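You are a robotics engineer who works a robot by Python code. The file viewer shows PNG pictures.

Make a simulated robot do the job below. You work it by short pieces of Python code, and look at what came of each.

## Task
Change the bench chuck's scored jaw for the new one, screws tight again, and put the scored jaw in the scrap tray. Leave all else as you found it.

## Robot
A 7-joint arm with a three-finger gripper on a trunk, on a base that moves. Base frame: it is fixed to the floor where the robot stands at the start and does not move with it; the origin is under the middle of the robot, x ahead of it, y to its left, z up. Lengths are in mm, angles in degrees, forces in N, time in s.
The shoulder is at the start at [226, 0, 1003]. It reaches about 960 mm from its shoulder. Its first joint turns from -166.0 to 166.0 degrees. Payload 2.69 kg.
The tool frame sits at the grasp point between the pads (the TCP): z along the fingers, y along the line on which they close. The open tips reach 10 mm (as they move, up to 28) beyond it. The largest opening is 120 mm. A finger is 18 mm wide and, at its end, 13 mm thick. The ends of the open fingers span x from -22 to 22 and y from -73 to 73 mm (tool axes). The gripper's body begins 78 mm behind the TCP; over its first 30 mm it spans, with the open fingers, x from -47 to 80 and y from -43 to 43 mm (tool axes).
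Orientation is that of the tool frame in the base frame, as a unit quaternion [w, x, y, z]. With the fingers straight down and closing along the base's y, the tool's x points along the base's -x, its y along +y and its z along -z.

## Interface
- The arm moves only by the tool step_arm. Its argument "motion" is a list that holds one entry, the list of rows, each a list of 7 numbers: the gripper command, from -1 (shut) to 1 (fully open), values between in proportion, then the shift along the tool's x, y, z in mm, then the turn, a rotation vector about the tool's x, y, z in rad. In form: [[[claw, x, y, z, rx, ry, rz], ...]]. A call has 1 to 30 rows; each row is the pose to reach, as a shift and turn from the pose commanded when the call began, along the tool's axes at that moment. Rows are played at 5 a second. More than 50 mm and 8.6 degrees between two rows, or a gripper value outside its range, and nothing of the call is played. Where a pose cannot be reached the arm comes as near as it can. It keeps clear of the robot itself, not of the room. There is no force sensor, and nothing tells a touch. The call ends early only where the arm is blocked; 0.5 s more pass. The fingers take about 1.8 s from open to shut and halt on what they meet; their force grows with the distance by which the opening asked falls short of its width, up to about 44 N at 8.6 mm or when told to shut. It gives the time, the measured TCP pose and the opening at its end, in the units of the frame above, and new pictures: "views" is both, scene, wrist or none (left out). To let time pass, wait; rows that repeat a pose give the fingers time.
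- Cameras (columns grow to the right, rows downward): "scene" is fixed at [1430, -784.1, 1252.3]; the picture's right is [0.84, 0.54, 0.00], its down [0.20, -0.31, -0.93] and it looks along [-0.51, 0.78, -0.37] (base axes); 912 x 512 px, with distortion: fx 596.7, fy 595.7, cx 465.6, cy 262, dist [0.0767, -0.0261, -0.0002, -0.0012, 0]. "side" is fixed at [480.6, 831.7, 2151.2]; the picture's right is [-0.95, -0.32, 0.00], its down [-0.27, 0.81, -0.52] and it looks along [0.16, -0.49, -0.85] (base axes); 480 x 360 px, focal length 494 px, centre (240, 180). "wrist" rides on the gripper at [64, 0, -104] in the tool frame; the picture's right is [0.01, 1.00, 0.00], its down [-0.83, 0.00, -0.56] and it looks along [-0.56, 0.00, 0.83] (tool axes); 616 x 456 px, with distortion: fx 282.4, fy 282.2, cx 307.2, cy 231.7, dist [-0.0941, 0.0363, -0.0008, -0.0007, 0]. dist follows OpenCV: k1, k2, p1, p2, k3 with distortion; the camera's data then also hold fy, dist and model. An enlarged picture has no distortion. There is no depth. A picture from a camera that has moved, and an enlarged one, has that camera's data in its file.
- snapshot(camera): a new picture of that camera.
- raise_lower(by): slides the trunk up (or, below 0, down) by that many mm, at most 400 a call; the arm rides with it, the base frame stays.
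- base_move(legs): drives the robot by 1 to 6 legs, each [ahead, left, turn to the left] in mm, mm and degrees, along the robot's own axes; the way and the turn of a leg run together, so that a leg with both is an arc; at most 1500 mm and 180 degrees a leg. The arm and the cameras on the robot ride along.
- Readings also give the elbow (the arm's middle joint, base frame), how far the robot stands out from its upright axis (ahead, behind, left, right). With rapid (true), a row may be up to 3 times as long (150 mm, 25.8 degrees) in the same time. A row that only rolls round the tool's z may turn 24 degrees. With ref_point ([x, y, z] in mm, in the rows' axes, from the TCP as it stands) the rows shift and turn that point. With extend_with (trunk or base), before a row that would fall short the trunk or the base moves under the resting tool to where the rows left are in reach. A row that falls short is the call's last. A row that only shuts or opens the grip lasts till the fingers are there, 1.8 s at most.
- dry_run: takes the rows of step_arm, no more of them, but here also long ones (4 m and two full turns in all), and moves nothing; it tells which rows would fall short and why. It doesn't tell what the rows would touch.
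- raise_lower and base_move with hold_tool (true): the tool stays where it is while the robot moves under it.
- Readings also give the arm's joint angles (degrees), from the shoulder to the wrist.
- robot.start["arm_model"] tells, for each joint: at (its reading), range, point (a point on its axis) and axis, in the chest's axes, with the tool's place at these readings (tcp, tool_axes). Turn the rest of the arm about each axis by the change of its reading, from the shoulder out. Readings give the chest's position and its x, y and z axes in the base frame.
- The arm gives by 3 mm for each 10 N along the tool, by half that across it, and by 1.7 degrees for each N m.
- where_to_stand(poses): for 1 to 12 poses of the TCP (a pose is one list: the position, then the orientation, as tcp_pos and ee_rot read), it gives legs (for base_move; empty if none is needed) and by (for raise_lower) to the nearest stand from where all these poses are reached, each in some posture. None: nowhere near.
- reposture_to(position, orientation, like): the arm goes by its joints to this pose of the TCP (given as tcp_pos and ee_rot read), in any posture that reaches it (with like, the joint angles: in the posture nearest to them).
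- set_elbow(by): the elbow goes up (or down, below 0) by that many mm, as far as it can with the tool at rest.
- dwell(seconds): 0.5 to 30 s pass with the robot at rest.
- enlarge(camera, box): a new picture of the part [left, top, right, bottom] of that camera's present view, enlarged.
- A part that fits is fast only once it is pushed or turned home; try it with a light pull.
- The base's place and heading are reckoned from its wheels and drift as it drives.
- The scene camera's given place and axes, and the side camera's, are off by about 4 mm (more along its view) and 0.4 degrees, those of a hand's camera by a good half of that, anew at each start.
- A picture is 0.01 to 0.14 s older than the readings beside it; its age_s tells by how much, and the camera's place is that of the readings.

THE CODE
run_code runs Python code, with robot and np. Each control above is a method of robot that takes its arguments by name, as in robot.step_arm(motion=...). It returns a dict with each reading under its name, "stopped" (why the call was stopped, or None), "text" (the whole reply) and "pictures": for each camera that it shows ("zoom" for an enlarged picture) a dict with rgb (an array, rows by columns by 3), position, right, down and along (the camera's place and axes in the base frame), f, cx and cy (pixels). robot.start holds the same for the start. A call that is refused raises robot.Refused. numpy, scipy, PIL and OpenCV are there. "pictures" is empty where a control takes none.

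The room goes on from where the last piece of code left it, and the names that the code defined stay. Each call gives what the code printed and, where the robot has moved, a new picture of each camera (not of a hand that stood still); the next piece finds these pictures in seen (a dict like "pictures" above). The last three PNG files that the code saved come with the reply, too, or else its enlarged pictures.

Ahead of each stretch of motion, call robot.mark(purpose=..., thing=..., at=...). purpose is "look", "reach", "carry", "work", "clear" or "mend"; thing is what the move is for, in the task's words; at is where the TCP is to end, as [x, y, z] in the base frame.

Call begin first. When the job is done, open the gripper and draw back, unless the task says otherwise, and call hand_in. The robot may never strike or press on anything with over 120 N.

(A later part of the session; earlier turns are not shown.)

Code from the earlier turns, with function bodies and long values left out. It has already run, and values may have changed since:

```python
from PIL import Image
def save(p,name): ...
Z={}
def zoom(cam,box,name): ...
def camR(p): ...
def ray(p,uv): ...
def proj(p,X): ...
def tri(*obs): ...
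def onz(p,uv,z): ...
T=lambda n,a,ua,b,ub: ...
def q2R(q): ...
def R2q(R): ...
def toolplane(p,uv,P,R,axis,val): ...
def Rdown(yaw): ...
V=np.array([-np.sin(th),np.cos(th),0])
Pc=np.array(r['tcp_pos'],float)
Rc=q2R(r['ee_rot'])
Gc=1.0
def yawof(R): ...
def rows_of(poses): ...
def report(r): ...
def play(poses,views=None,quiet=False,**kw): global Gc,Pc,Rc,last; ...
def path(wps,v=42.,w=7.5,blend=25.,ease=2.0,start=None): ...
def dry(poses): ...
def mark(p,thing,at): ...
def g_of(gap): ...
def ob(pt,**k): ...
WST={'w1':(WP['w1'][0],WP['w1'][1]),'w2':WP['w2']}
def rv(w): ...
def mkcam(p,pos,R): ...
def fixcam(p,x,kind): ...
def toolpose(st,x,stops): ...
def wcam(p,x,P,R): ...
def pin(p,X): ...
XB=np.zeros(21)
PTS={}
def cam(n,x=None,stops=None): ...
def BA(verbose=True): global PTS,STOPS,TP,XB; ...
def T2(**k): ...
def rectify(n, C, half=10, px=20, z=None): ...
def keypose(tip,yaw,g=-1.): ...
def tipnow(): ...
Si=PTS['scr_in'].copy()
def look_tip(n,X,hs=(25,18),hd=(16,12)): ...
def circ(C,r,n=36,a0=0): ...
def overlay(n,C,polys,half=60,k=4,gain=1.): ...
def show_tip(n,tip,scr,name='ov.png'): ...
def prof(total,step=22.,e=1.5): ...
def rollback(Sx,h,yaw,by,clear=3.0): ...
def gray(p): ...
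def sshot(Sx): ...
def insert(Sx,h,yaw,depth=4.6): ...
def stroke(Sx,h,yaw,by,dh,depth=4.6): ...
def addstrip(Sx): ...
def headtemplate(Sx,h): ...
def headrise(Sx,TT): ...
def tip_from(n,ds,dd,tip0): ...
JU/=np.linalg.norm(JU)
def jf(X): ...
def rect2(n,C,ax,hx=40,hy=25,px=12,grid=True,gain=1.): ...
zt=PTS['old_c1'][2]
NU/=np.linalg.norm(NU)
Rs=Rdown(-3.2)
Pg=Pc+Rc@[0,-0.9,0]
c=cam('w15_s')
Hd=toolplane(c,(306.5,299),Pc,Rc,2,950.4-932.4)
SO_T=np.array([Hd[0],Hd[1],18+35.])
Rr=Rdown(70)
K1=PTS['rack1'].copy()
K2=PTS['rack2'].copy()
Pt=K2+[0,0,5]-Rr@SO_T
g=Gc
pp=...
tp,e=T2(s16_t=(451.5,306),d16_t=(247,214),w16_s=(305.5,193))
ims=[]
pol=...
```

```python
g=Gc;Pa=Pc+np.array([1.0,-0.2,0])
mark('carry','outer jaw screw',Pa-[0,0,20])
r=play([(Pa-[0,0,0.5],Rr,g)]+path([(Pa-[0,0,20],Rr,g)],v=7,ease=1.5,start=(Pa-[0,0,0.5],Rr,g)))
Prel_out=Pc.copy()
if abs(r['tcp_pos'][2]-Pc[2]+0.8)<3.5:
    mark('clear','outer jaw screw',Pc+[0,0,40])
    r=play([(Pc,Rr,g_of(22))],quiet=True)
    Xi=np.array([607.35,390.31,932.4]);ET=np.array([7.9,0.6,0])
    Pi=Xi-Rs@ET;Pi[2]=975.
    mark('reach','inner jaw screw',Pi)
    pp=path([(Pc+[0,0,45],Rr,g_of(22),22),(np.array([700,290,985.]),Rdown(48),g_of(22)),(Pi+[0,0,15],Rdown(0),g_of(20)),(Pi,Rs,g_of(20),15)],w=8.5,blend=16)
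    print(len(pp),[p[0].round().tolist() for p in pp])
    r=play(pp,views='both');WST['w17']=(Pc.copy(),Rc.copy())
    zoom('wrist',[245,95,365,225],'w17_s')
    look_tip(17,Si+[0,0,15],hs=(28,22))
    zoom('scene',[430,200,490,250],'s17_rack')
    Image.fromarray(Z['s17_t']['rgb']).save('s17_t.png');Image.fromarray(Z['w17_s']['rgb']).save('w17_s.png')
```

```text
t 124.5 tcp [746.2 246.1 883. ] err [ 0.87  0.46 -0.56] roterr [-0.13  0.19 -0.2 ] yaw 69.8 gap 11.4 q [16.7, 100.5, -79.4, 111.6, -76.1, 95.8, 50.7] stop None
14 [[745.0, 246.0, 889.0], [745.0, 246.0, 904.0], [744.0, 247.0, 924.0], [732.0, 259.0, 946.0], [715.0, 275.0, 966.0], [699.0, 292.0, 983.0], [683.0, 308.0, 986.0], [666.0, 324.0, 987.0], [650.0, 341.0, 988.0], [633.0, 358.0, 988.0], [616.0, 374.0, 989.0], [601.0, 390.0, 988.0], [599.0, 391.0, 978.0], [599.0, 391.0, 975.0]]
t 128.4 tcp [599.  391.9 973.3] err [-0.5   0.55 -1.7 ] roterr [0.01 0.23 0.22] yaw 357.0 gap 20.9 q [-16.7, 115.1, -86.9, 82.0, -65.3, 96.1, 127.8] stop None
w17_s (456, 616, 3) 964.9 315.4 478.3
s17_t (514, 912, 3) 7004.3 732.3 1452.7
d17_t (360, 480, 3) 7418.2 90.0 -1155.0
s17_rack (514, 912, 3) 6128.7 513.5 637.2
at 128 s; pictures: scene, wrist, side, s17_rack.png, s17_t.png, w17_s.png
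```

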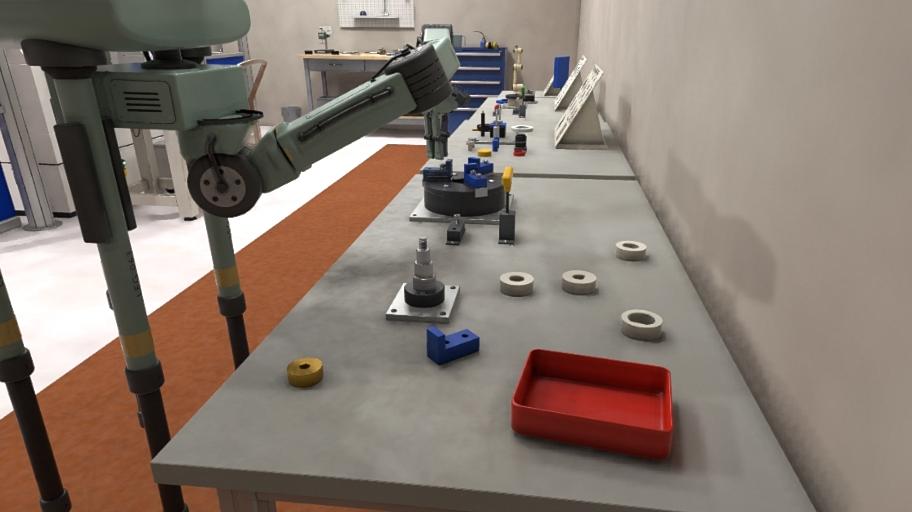

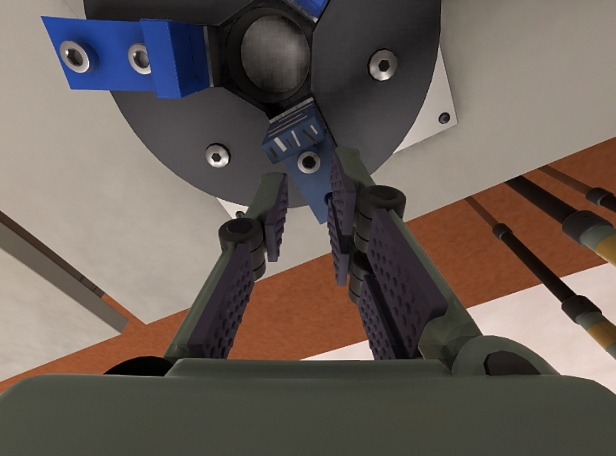

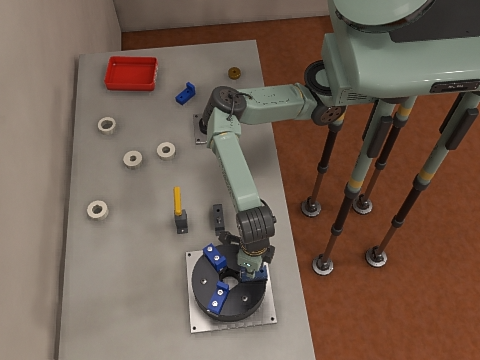

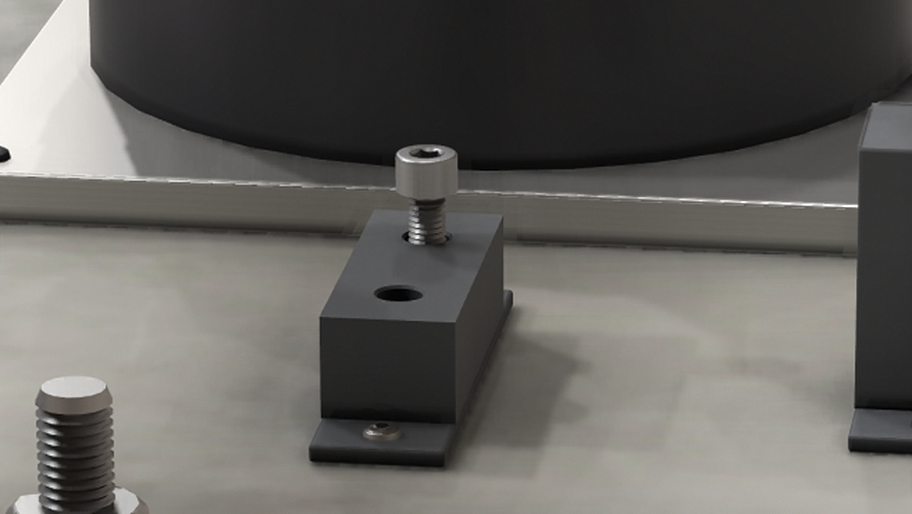

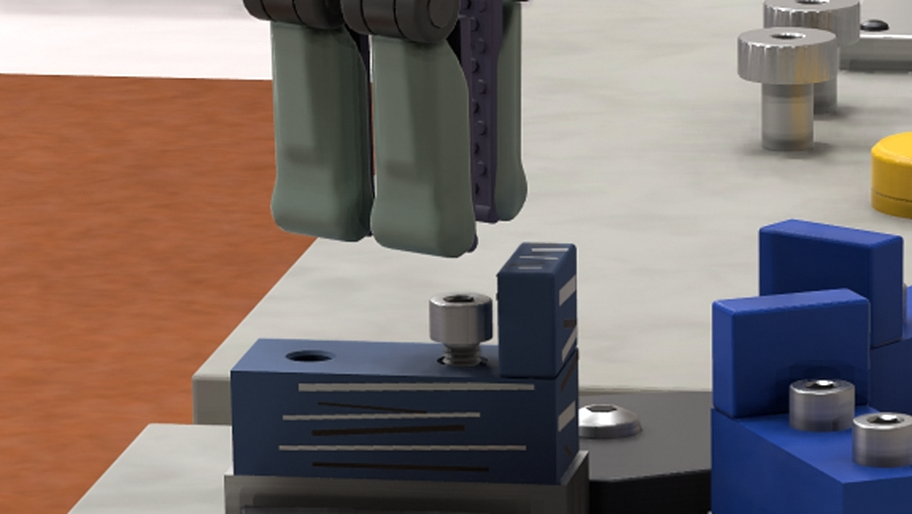

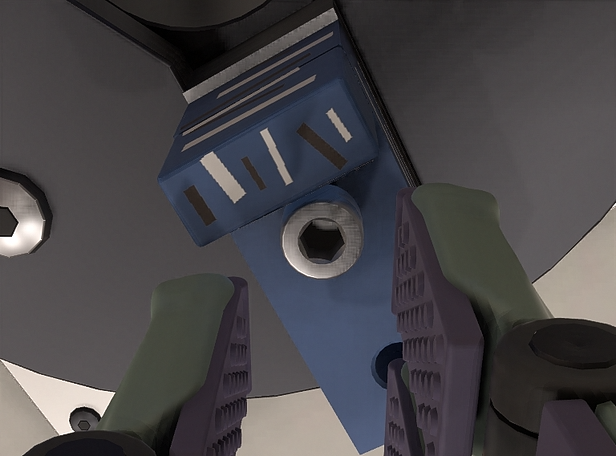

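```python
c=cam('w17_s');dz=-0.8  # arm sags a little
tp=lambda uv,z: toolplane(c,uv,Pc,Rc,2,Pc[2]+dz-z)
Hd=tp((321.5,240),932.4);A=tp((199,247),941);B=tp((378,158),941);print(Hd,A,B)
for uv in [(245,279),(399,191),(391,307),(391,361)]: print(uv,toolplane(c,uv,Pc,Rc,2,27.3))
n=np.array([B[1]-A[1],-(B[0]-A[0])]);n/=np.linalg.norm(n);print(n)
for gap in (20,13):
    print(gap,'two-finger corner clearance',(A[:2]-np.array([21.1,0.65+gap/2]))@n,'single edge',A[0]-8.1)
print('head to step',(A[:2]-Hd[:2])@n)
o,d=ray(cam('s17_rack'),(426.5,153));t=(K2-o)@V/(d@V);print('head in rack',o+t*d)
```

```text
[ 8.87  0.87 41.8 ] [ 10.82 -17.16  33.2 ] [23.85  8.64 33.2 ]
(245, 279) [  8.29 -10.1   27.3 ]
(399, 191) [21.08 11.32 27.3 ]
(391, 307) [ 4.1  11.04 27.3 ]
(391, 361) [-4.66 11.45 27.3 ]
[ 0.89 -0.45]
20 two-finger corner clearance 3.362119507453862 single edge 2.722188621393615
13 two-finger corner clearance 1.7845005363290714 single edge 2.722188621393615
head to step 9.873635202088456
head in rack [745.29 244.31 864.08]
at 128 s; pictures: none, as the robot has not moved
```

```python
Xi=Pc+Rc@np.array([Hd[0],Hd[1],0]);ET=np.array([7.85,0.65,0]);Rs2=Rdown(-4.2)
Pg=Xi-Rs2@ET;Pg[2]=950.8
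mark('reach','inner jaw screw',Pg)
r=play(path([(Pg+[0,0,20],Rs2,g_of(20)),(Pg,Rs2,g_of(19))],v=8,ease=1.5,blend=2)+[(Pg,Rs2,g_of(9.5))],views='both');WST['w18']=(Pc.copy(),Rc.copy())
look_tip(18,Si+[0,0,10],hs=(28,22))
zoom('wrist',[262,125,352,225],'w18_s')
```

```text
t 130.4 tcp [600.5 391.2 950.7] err [-0.02 -0.01 -0.1 ] roterr [ 0.12  0.22 -0.04] yaw 355.8 gap 13.1 q [-16.0, 113.6, -88.3, 84.3, -66.5, 93.7, 129.7] stop None
s18_t (514, 912, 3) 6991.3 731.8 1427.1
d18_t (360, 480, 3) 7418.2 90.0 -1170.0
w18_s (456, 616, 3) 1265.4 308.7 485.5
at 130 s; pictures: scene, wrist, side, s18_t.png, d18_t.png, w18_s.png
```

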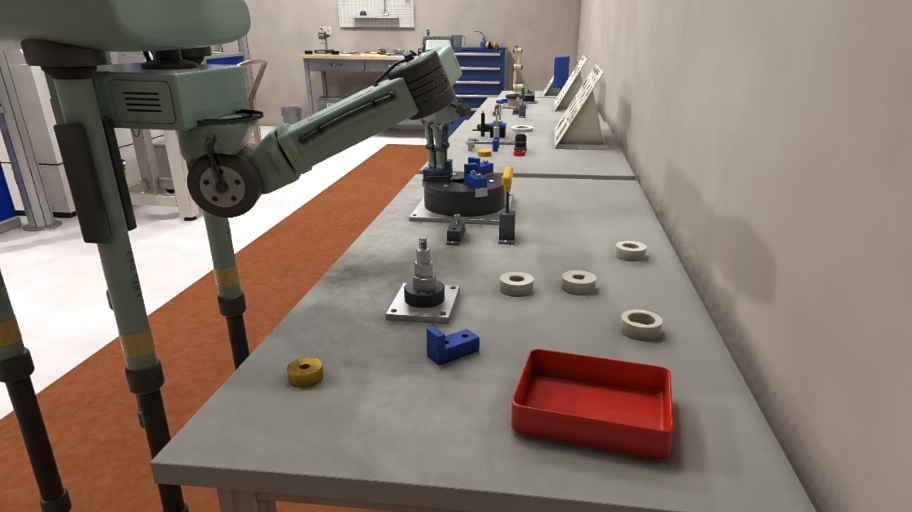

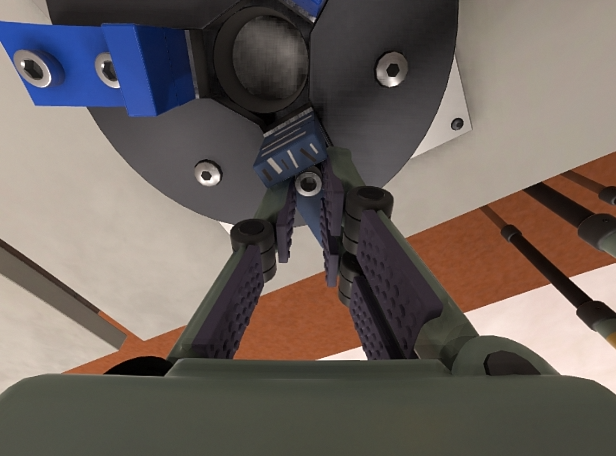

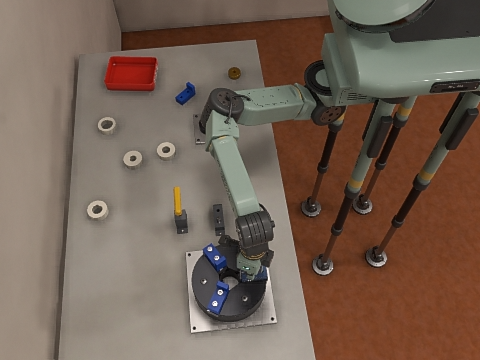

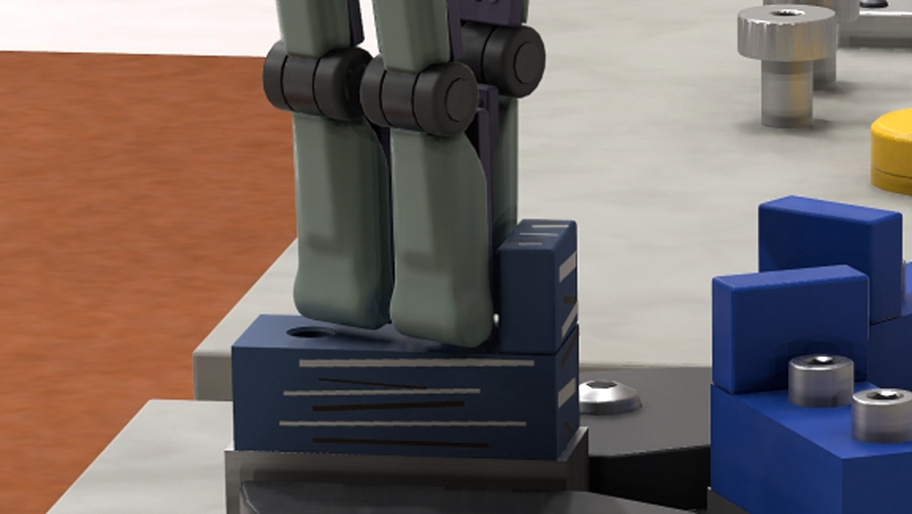

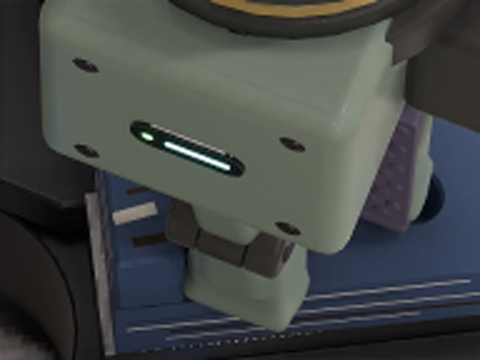

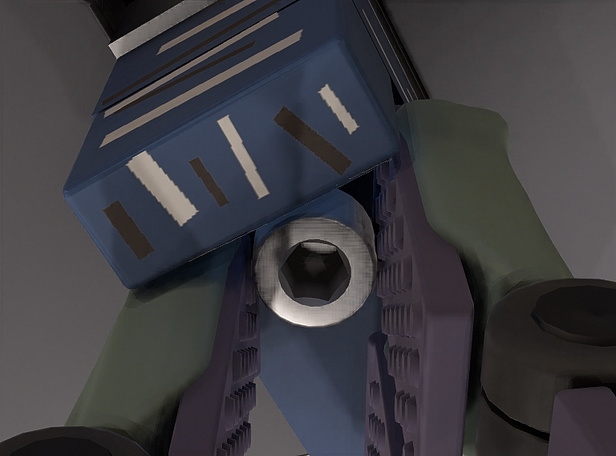

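```python
Pg_in=Pc.copy();g=Gc
print(toolplane(cam('w18_s'),(314,271),Pc,Rc,2,950.8-932.4))
mark('carry','inner jaw screw',K1+[0,0,37])
r=play(path([(Pg_in+[0,0,20],Rs2,g)],v=8,ease=1.5),views='wrist');WST['w19']=(Pc.copy(),Rc.copy())
look_tip(19,Si+[0,0,10],hs=(28,22))
zoom('wrist',[262,125,352,225],'w19_s')
```

```text
[ 6.82  0.6  18.4 ]
t 131.7 tcp [600.  391.6 969.7] err [-0.52  0.39 -1.1 ] roterr [ 0.12  0.22 -0.04] yaw 355.8 gap 13.1 q [-16.3, 115.0, -87.3, 82.6, -65.3, 95.4, 129.0] stop None
s19_t (514, 912, 3) 6991.3 731.8 1427.1
d19_t (360, 480, 3) 7418.2 90.0 -1170.0
w19_s (456, 616, 3) 1265.4 308.7 485.5
at 132 s; pictures: scene, wrist, side, s19_t.png, d19_t.png, w19_s.png
```

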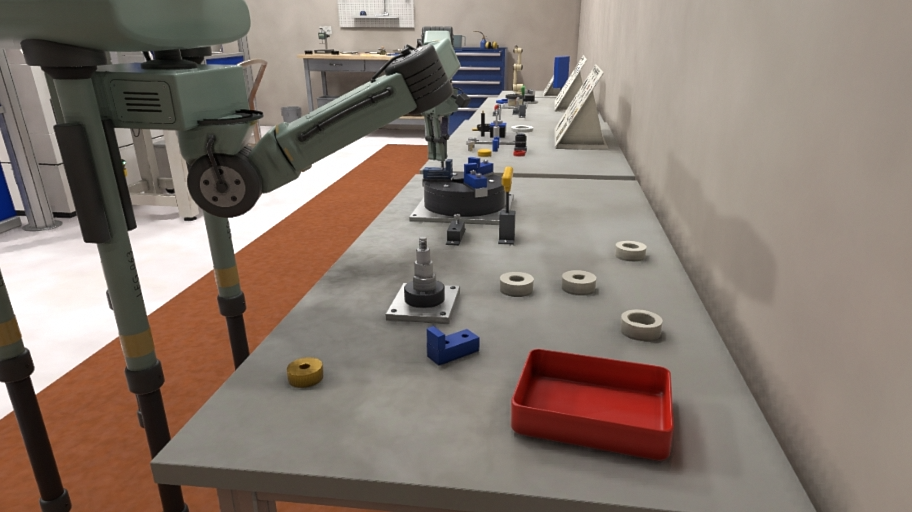

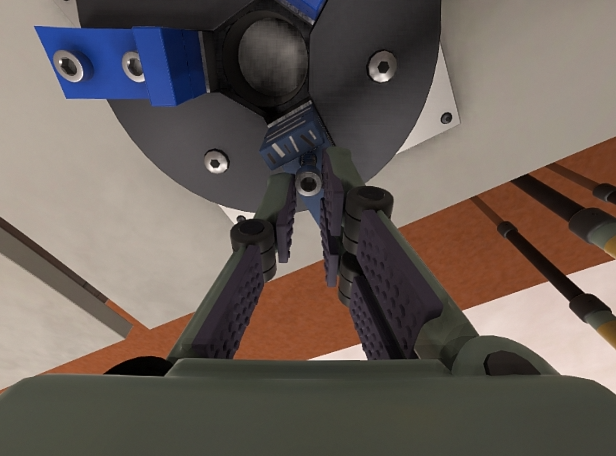

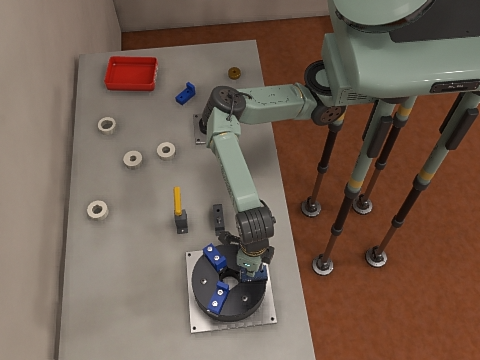

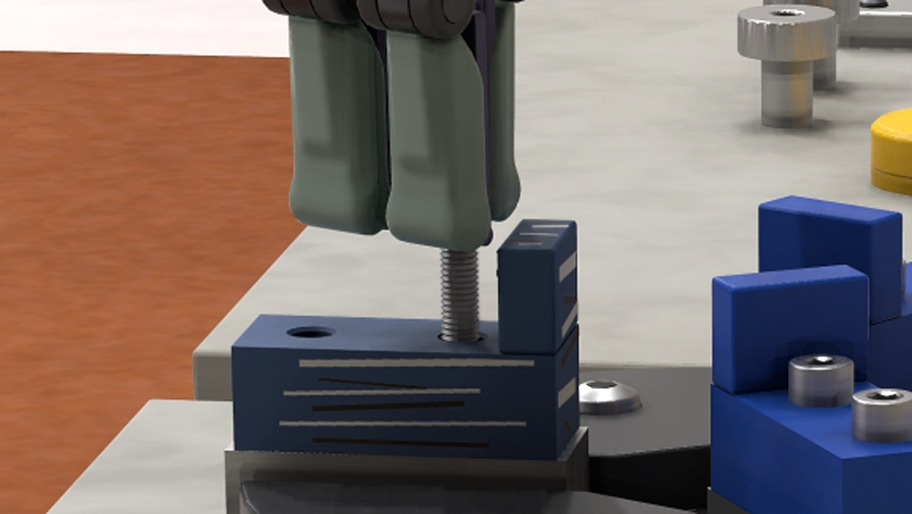

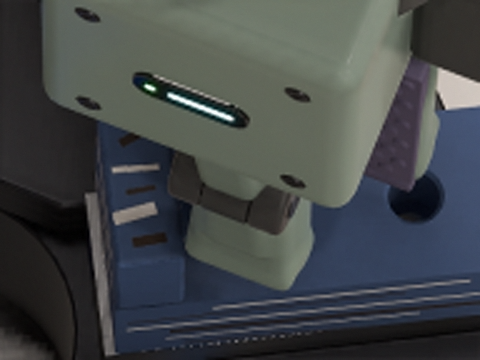

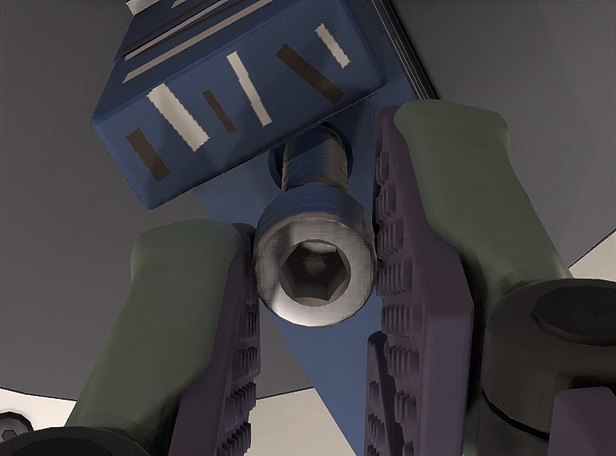

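```python
SI_T=np.array([6.8,0.6,58.3]);CR=np.array([1.0,-0.3,0])
Pt=K1+CR+[0,0,4]-Rr@SI_T
pp=path([(Pg_in+[0,0,38],Rs2,g,11),(Pg_in+[0,0,62],Rs2,g,22),(np.array([705,270,1000.]),Rdown(52),g),(Pt+[0,0,45],Rr,g),(Pt,Rr,g,18)],w=8.5,blend=14)
print(len(pp),[(p[0]+p[1]@SI_T).round().tolist() for p in pp])
r=play(pp,views='both');WST['w20']=(Pc.copy(),Rc.copy())
look_tip(20,K1+[0,0,10],hs=(28,22))
zoom('wrist',[262,110,352,210],'w20_s')
def show3(n,K,tp,rk=5.2,rt=3.9,gain=1.7):
    pol=[(circ(K,rk),'lime'),(circ(tp,rt),'red')]
    Image.fromarray(np.hstack([overlay(m,K,pol,half=55,k=4,gain=gain) for m in ['s%s_t'%n,'d%s_t'%n,'w%s_s'%n]])).save('ov.png')
show3(20,K1,K1+[0,0,4])
```

```text
16 [[607.0, 390.0, 915.0], [607.0, 390.0, 923.0], [607.0, 390.0, 938.0], [613.0, 383.0, 954.0], [629.0, 366.0, 952.0], [645.0, 349.0, 950.0], [660.0, 332.0, 948.0], [676.0, 314.0, 946.0], [691.0, 297.0, 944.0], [706.0, 280.0, 942.0], [727.0, 254.0, 927.0], [749.0, 226.0, 906.0], [762.0, 210.0, 885.0], [762.0, 209.0, 868.0], [762.0, 209.0, 854.0], [762.0, 209.0, 850.0]]
t 135.2 tcp [759.3 203.9 906.9] err [ 0.11  0.73 -0.98] roterr [ 0.23 -0.12 -0.2 ] yaw 69.8 gap 13.1 q [24.4, 103.2, -76.2, 116.7, -72.1, 95.9, 49.1] stop None
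s20_t (514, 912, 3) 6965.5 591.0 700.4
d20_t (360, 480, 3) 7418.2 570.0 -255.0
w20_s (456, 616, 3) 1257.8 308.7 552.3
at 135 s; pictures: scene, wrist, side, d20_t.png, w20_s.png, ov.png
```

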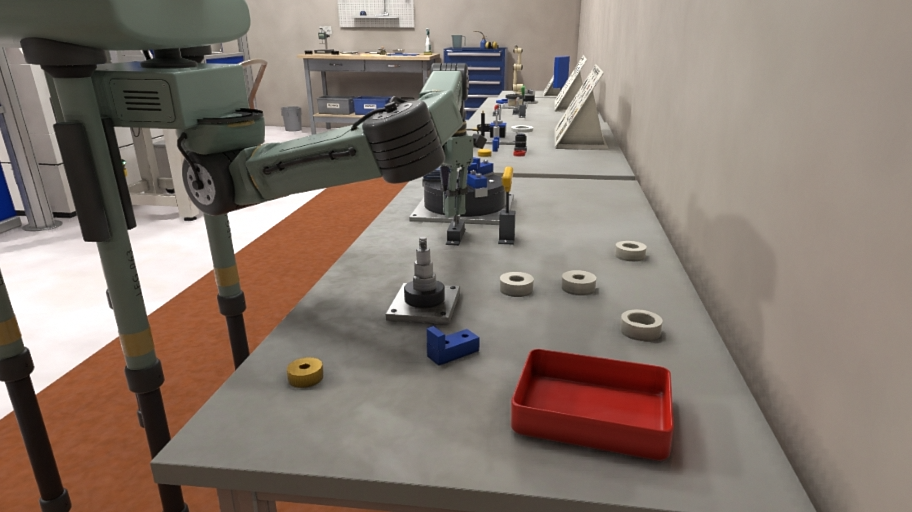

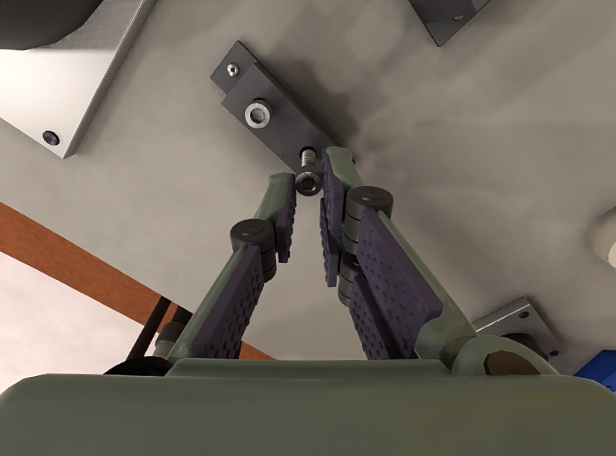

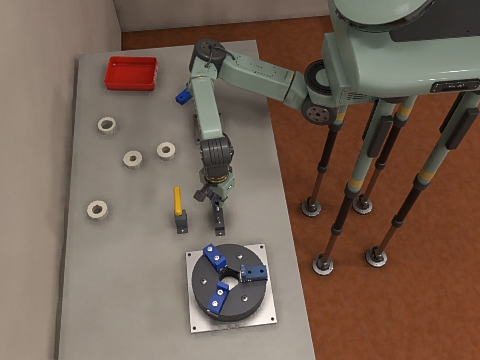

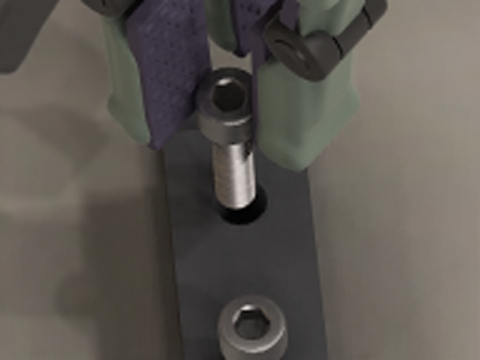

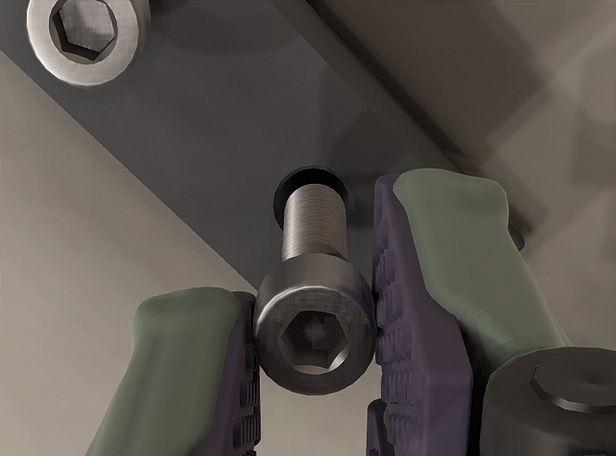

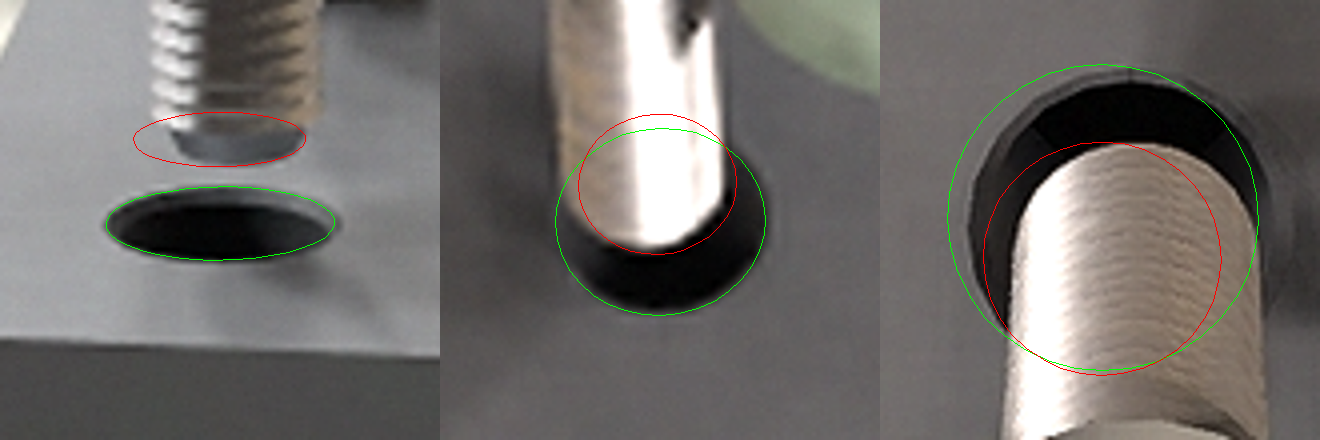

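```python
Pa=Pc+np.array([-0.65,0.1,0])
r=play([(Pa-[0,0,1.5],Rr,g)]+path([(Pa-[0,0,25.2],Rr,g)],v=7,ease=1.5,start=(Pa-[0,0,1.5],Rr,g)))
Prel_in=Pc.copy()
if abs(r['tcp_pos'][2]-Pc[2]+0.8)<3.0:
    mark('clear','inner jaw screw',Pc+[0,0,40])
    r=play([(Pc,Rr,g_of(22))],quiet=True)
    Rj=Rdown(24.85);Pj=Si-JU*9;Pj[2]=978.
    Pj=Pj-Rj@np.array([0,0.1,0])
    mark('reach','scored jaw',[Pj[0],Pj[1],931])
    pp=path([(Pc+[0,0,45],Rr,g_of(22),22),(np.array([700,280,985.]),Rdown(52),g_of(36)),(Pj+[0,0,10],Rj,g_of(46)),(Pj,Rj,g_of(46),15)],w=8.5,blend=16)
    r=play(pp,views='both');WST['w21']=(Pc.copy(),Rc.copy())
    zoom('scene',[430,200,490,250],'s21_rack')
    look_tip(21,Si+[0,0,5],hs=(34,26))
    zoom('wrist',[235,80,385,240],'w21_s')
    Image.fromarray(Z['s21_rack']['rgb']).save('s21_rack.png');Image.fromarray(Z['s21_t']['rgb']).save('s21_t.png');Image.fromarray(Z['w21_s']['rgb']).save('w21_s.png')
```

```text
t 136.7 tcp [758.8 205.1 881.5] err [ 0.26  1.83 -1.18] roterr [ 0.23 -0.12 -0.2 ] yaw 69.8 gap 13.1 q [24.4, 101.6, -79.1, 118.1, -74.7, 93.8, 49.6] stop None
t 140.2 tcp [600.1 388.1 976.8] err [ 0.93  0.91 -1.2 ] roterr [ 0.16 -0.2   0.11] yaw 25.0 gap 45.8 q [-16.4, 113.1, -84.1, 83.0, -67.8, 98.1, 101.2] stop None
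s21_rack (514, 912, 3) 6128.7 513.5 637.2
s21_t (514, 912, 3) 5917.4 689.4 1227.2
d21_t (360, 480, 3) 7418.2 90.0 -1185.0
w21_s (456, 616, 3) 780.6 299.5 432.4
at 140 s; pictures: scene, wrist, side, s21_rack.png, s21_t.png, w21_s.png
```

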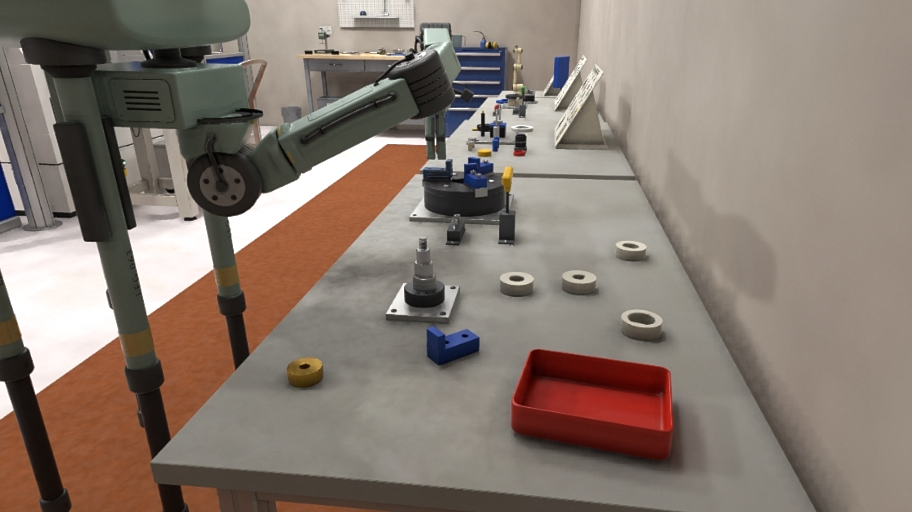

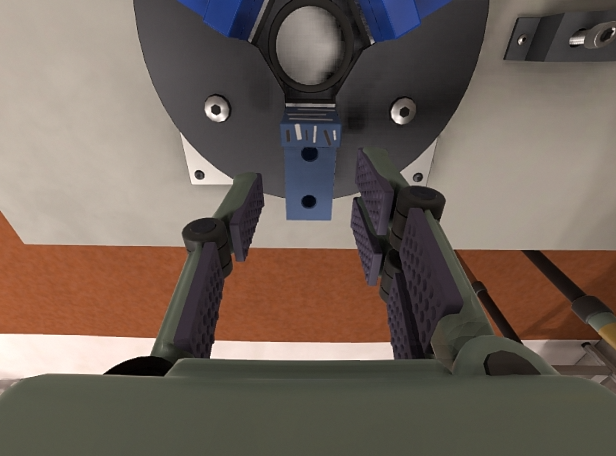

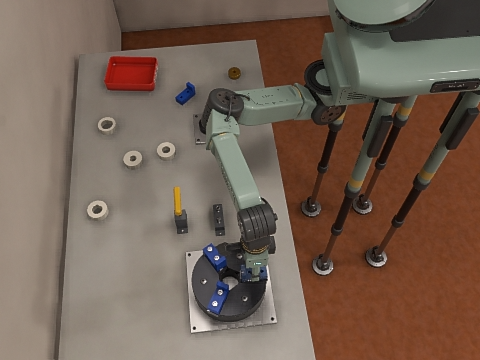

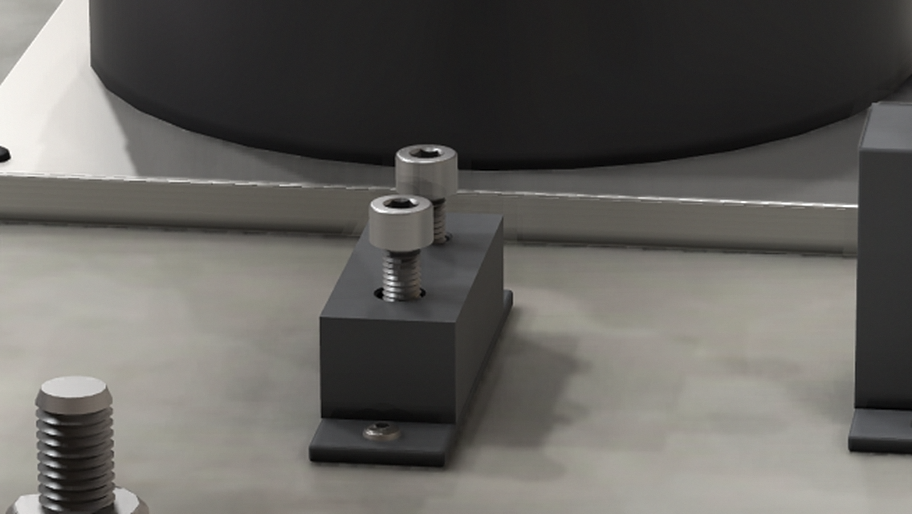

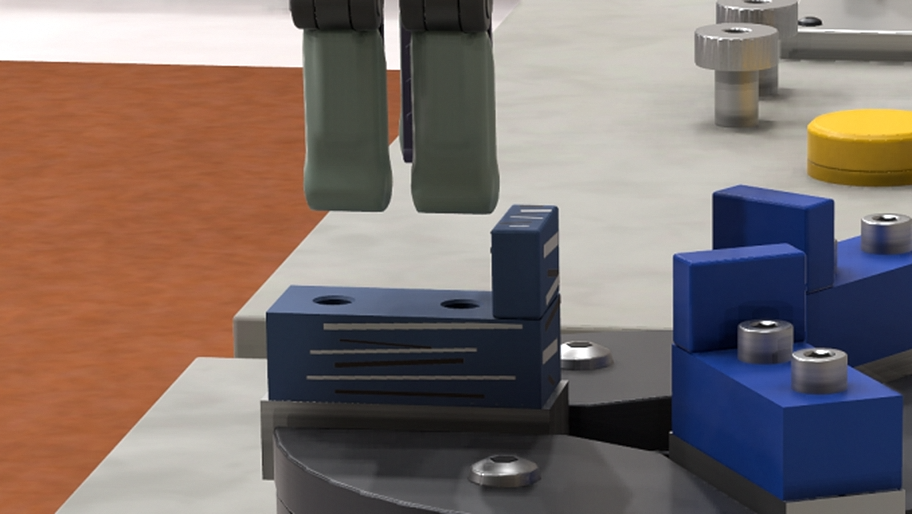

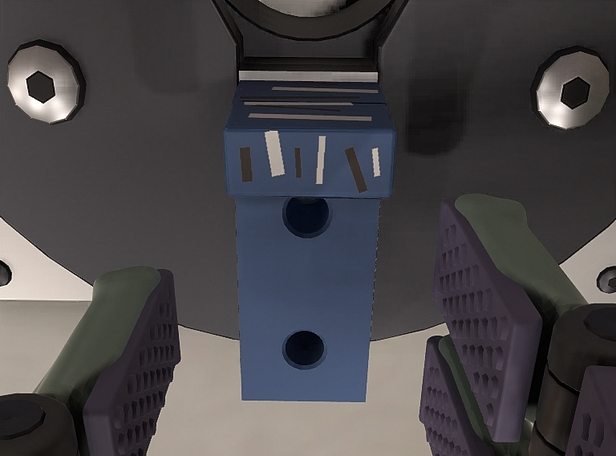

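```python
c=cam('w21_s')
for uv in [(304,350.5),(242,400),(365.5,402),(306.5,214)]:
    X=onz(c,uv,zt+0.8);print(jf(X),Rc.T@(X-Pc))
Z['s_0']=robot.enlarge(camera='scene',box=[495,335,690,470])['pictures']['zoom'];save(Z['s_0'],'s_0.png')
Sc=fixcam(robot.start['pictures']['scene'],XB,'s')
TR=[tri((Sc,a),(cam('d_tray'),b))[0] for a,b in [((531,350),(192,133)),((671,368),(44,130)),((672,428),(59,50)),((513,402),(202,53))]]
print(TR,np.mean(TR,0))
Pg=Pc.copy();Pg[2]=929.8;Pg=Pg+Rc@[0,0.0,0]
mark('reach','scored jaw',Pg)
r=play(path([(Pg,Rj,g_of(42))],v=18,ease=1.5)+[(Pg,Rj,g_of(20))])
Pg_old=Pg.copy()
Rt=Rdown(19);Ptray=np.array([1207,-216,854.])
g=Gc
pp=path([(Pg+[0,0,18],Rj,g,8),(Pg+[0,0,72],Rj,g,25),(np.array([930,60,1000.]),Rdown(22),g),(Ptray+[-15,15,75],Rt,g),(Ptray+[0,0,40],Rt,g,25),(Ptray+[0,0,2],Rt,g,14)],blend=25)
print(len(pp));dry(pp)
```

```text
[-32.4   -0.91 920.52] [-23.4    1.01  57.48]
[-45.96  13.98 920.52] [-36.96 -13.88  57.48]
[-46.31 -15.89 920.52] [-37.31  15.98  57.48]
[ -0.3   -1.2  920.52] [ 8.7   1.3  57.48]
[array([1132.82, -177.05,  857.02]), array([1295.73, -127.4 ,  858.73]), array([1329.94, -245.31,  861.52]), array([1169.27, -293.93,  860.45])] [1231.94 -210.92  859.43]
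t 142.5 tcp [599.2 388.5 928.1] err [ 0.03  1.31 -1.7 ] roterr [ 0.19 -0.31 -0.03] yaw 24.8 gap 30.0 q [-15.3, 110.0, -87.0, 87.4, -70.4, 93.7, 102.9] stop None
31
every row is in reach
at 143 s; pictures: scene, wrist, side, s_0.png
```

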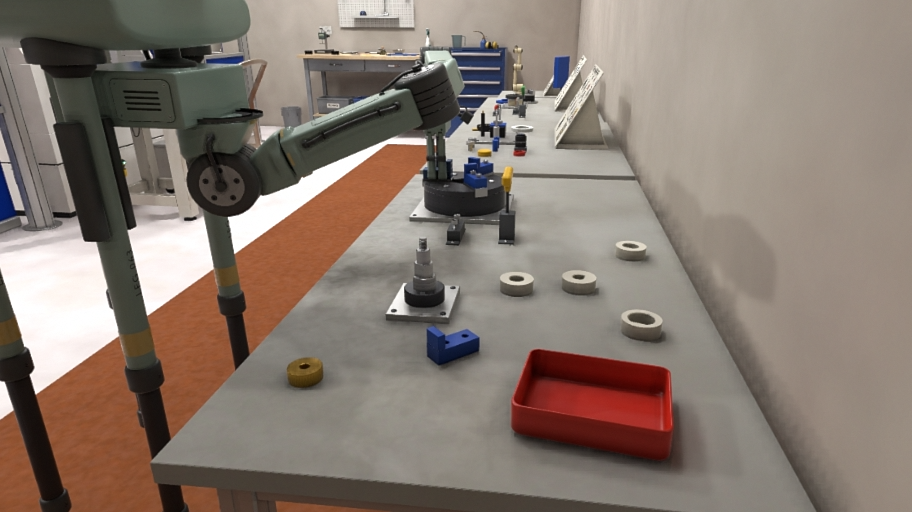

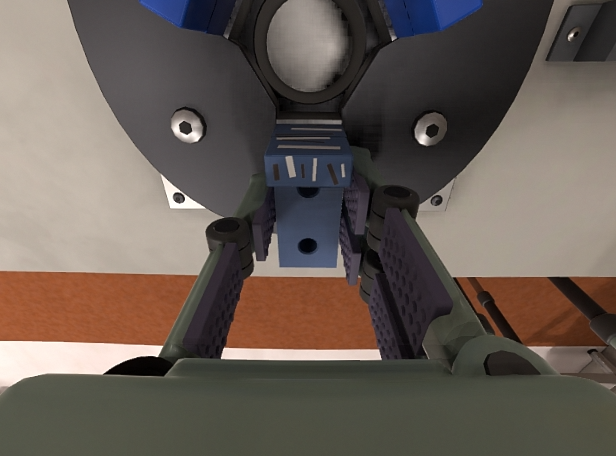

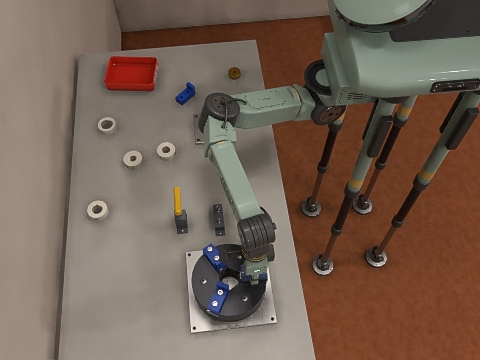

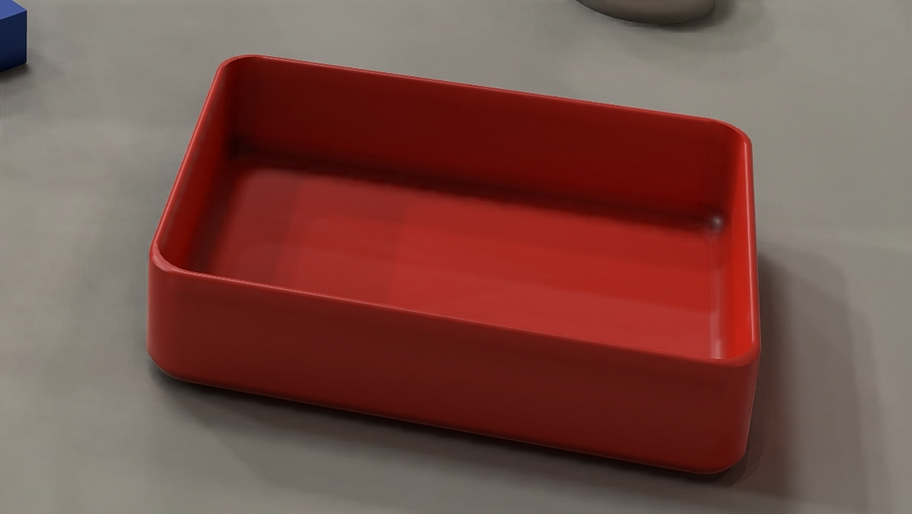

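```python
Ptray=np.array([1209,-217,855.])
pp=path([(Pg+[0,0,18],Rj,g,9),(Pg+[0,0,72],Rj,g,28),(np.array([930,60,1000.]),Rdown(22),g),(Ptray+[-15,15,75],Rt,g),(Ptray+[0,0,35],Rt,g,28),(Ptray,Rt,g,14)],v=45,blend=25)
print(len(pp))
mark('carry','scored jaw',Ptray)
r=play(pp,views='both');WST['w22']=(Pc.copy(),Rc.copy())
zoom('side',[228,252,278,292],'d22_m')
zoom('scene',[412,155,462,195],'s22_m')
zoom('scene',[495,300,690,470],'s22_tray')
```

```text
29
t 148.6 tcp [1209.3 -216.3  854.2] err [ 0.3  0.7 -0.8] roterr [-0.09 -0.13  0.23] yaw 19.2 gap 30.0 q [58.1, 97.8, -88.5, 57.6, -84.3, 95.3, 4.5] stop None
d22_m (360, 480, 3) 4450.9 123.0 -648.0
s22_m (514, 912, 3) 7689.0 823.8 1377.1
s22_tray (514, 912, 3) 1815.9 73.0 -115.0
at 149 s; pictures: scene, wrist, side, d22_m.png, s22_m.png, s22_tray.png
```

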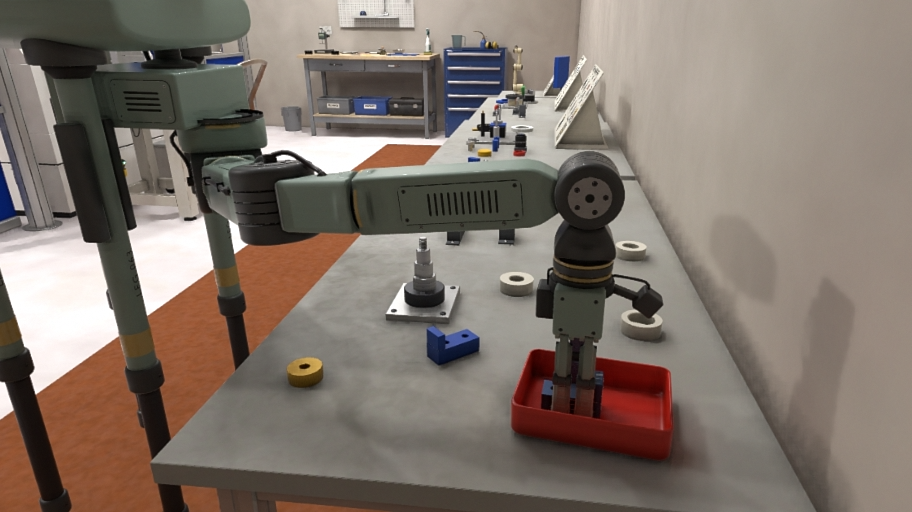

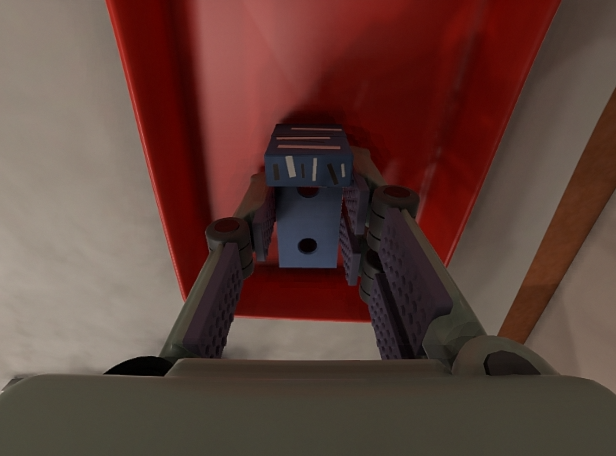

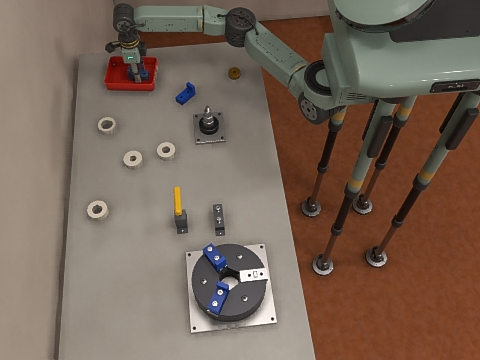

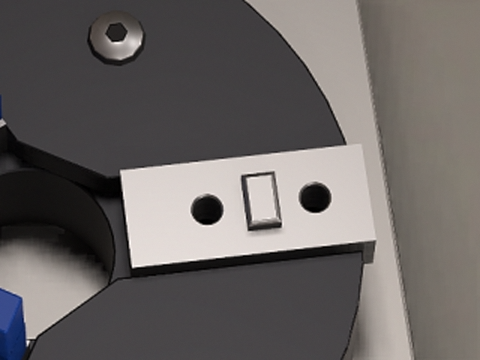

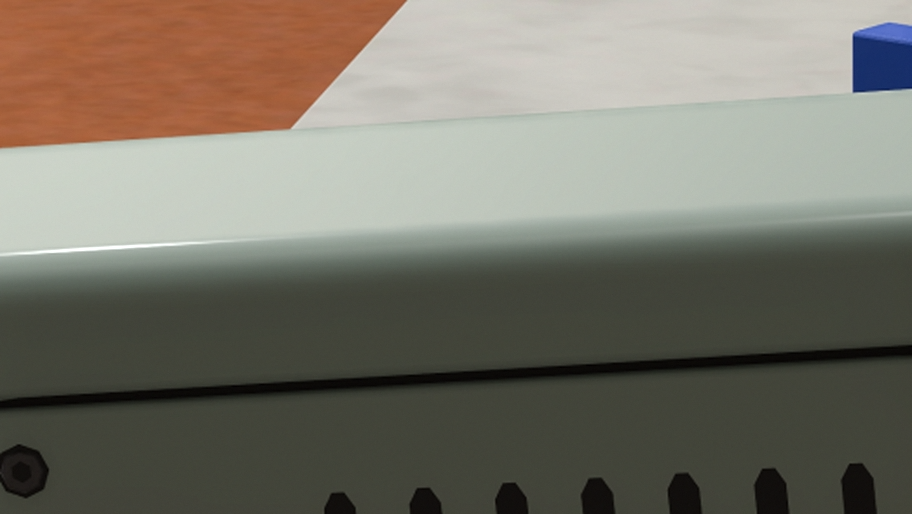

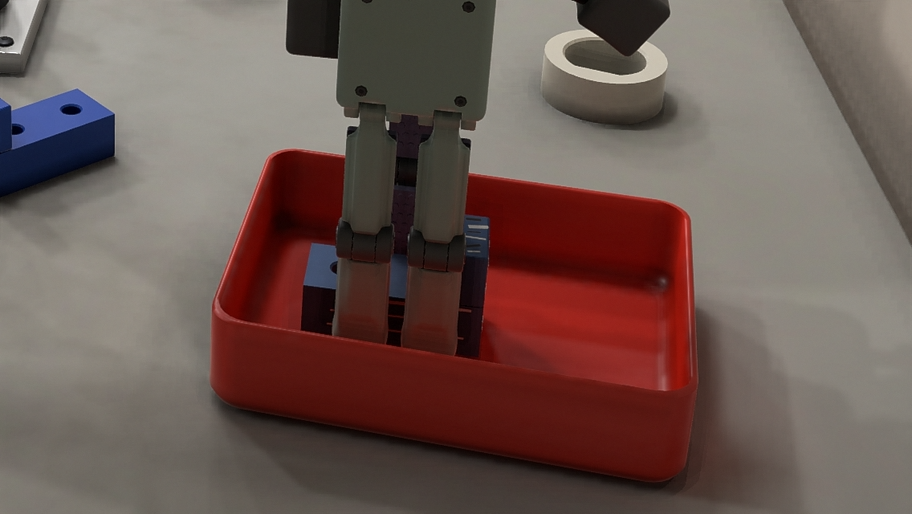

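```python
mark('clear','scored jaw',Pc+[0,0,65])
r=play([(Pc,Rt,g_of(44))],quiet=True)
Ni=PTS['new_h_in'].copy();Rn=Rdown(67.72);Pn=Ni-NU*10;Pn[2]=900.
mark('reach','new jaw',[Pn[0],Pn[1],853])
pp=path([(Pc+[0,0,68],Rt,g_of(44),25),(Pn+[0,0,22],Rdown(65),g_of(48)),(Pn,Rn,g_of(48),18)],w=8.5,blend=22)
print([p[0].round().tolist() for p in pp])
r=play(pp,views='both');WST['w23']=(Pc.copy(),Rc.copy())
zoom('wrist',[235,90,385,250],'w23_s')
zoom('scene',[405,270,515,375],'s23_n')
```

```text
[[1209.0, -217.0, 861.0], [1209.0, -217.0, 878.0], [1209.0, -217.0, 900.0], [1200.0, -216.0, 920.0], [1171.0, -211.0, 923.0], [1139.0, -206.0, 923.0], [1107.0, -200.0, 922.0], [1075.0, -195.0, 922.0], [1043.0, -190.0, 922.0], [1019.0, -186.0, 916.0], [1019.0, -186.0, 904.0], [1019.0, -186.0, 900.0]]
t 151.9 tcp [1017.8 -185.6  898.6] err [-0.75  0.35 -1.4 ] roterr [ 0.03 -0.25  0.01] yaw 67.7 gap 47.5 q [82.6, 102.2, -79.3, 107.2, -75.2, 96.2, -17.3] stop None
w23_s (456, 616, 3) 783.5 299.6 404.3
s23_n (514, 912, 3) 2924.3 483.2 -39.5
at 152 s; pictures: scene, wrist, side, w23_s.png, s23_n.png
```

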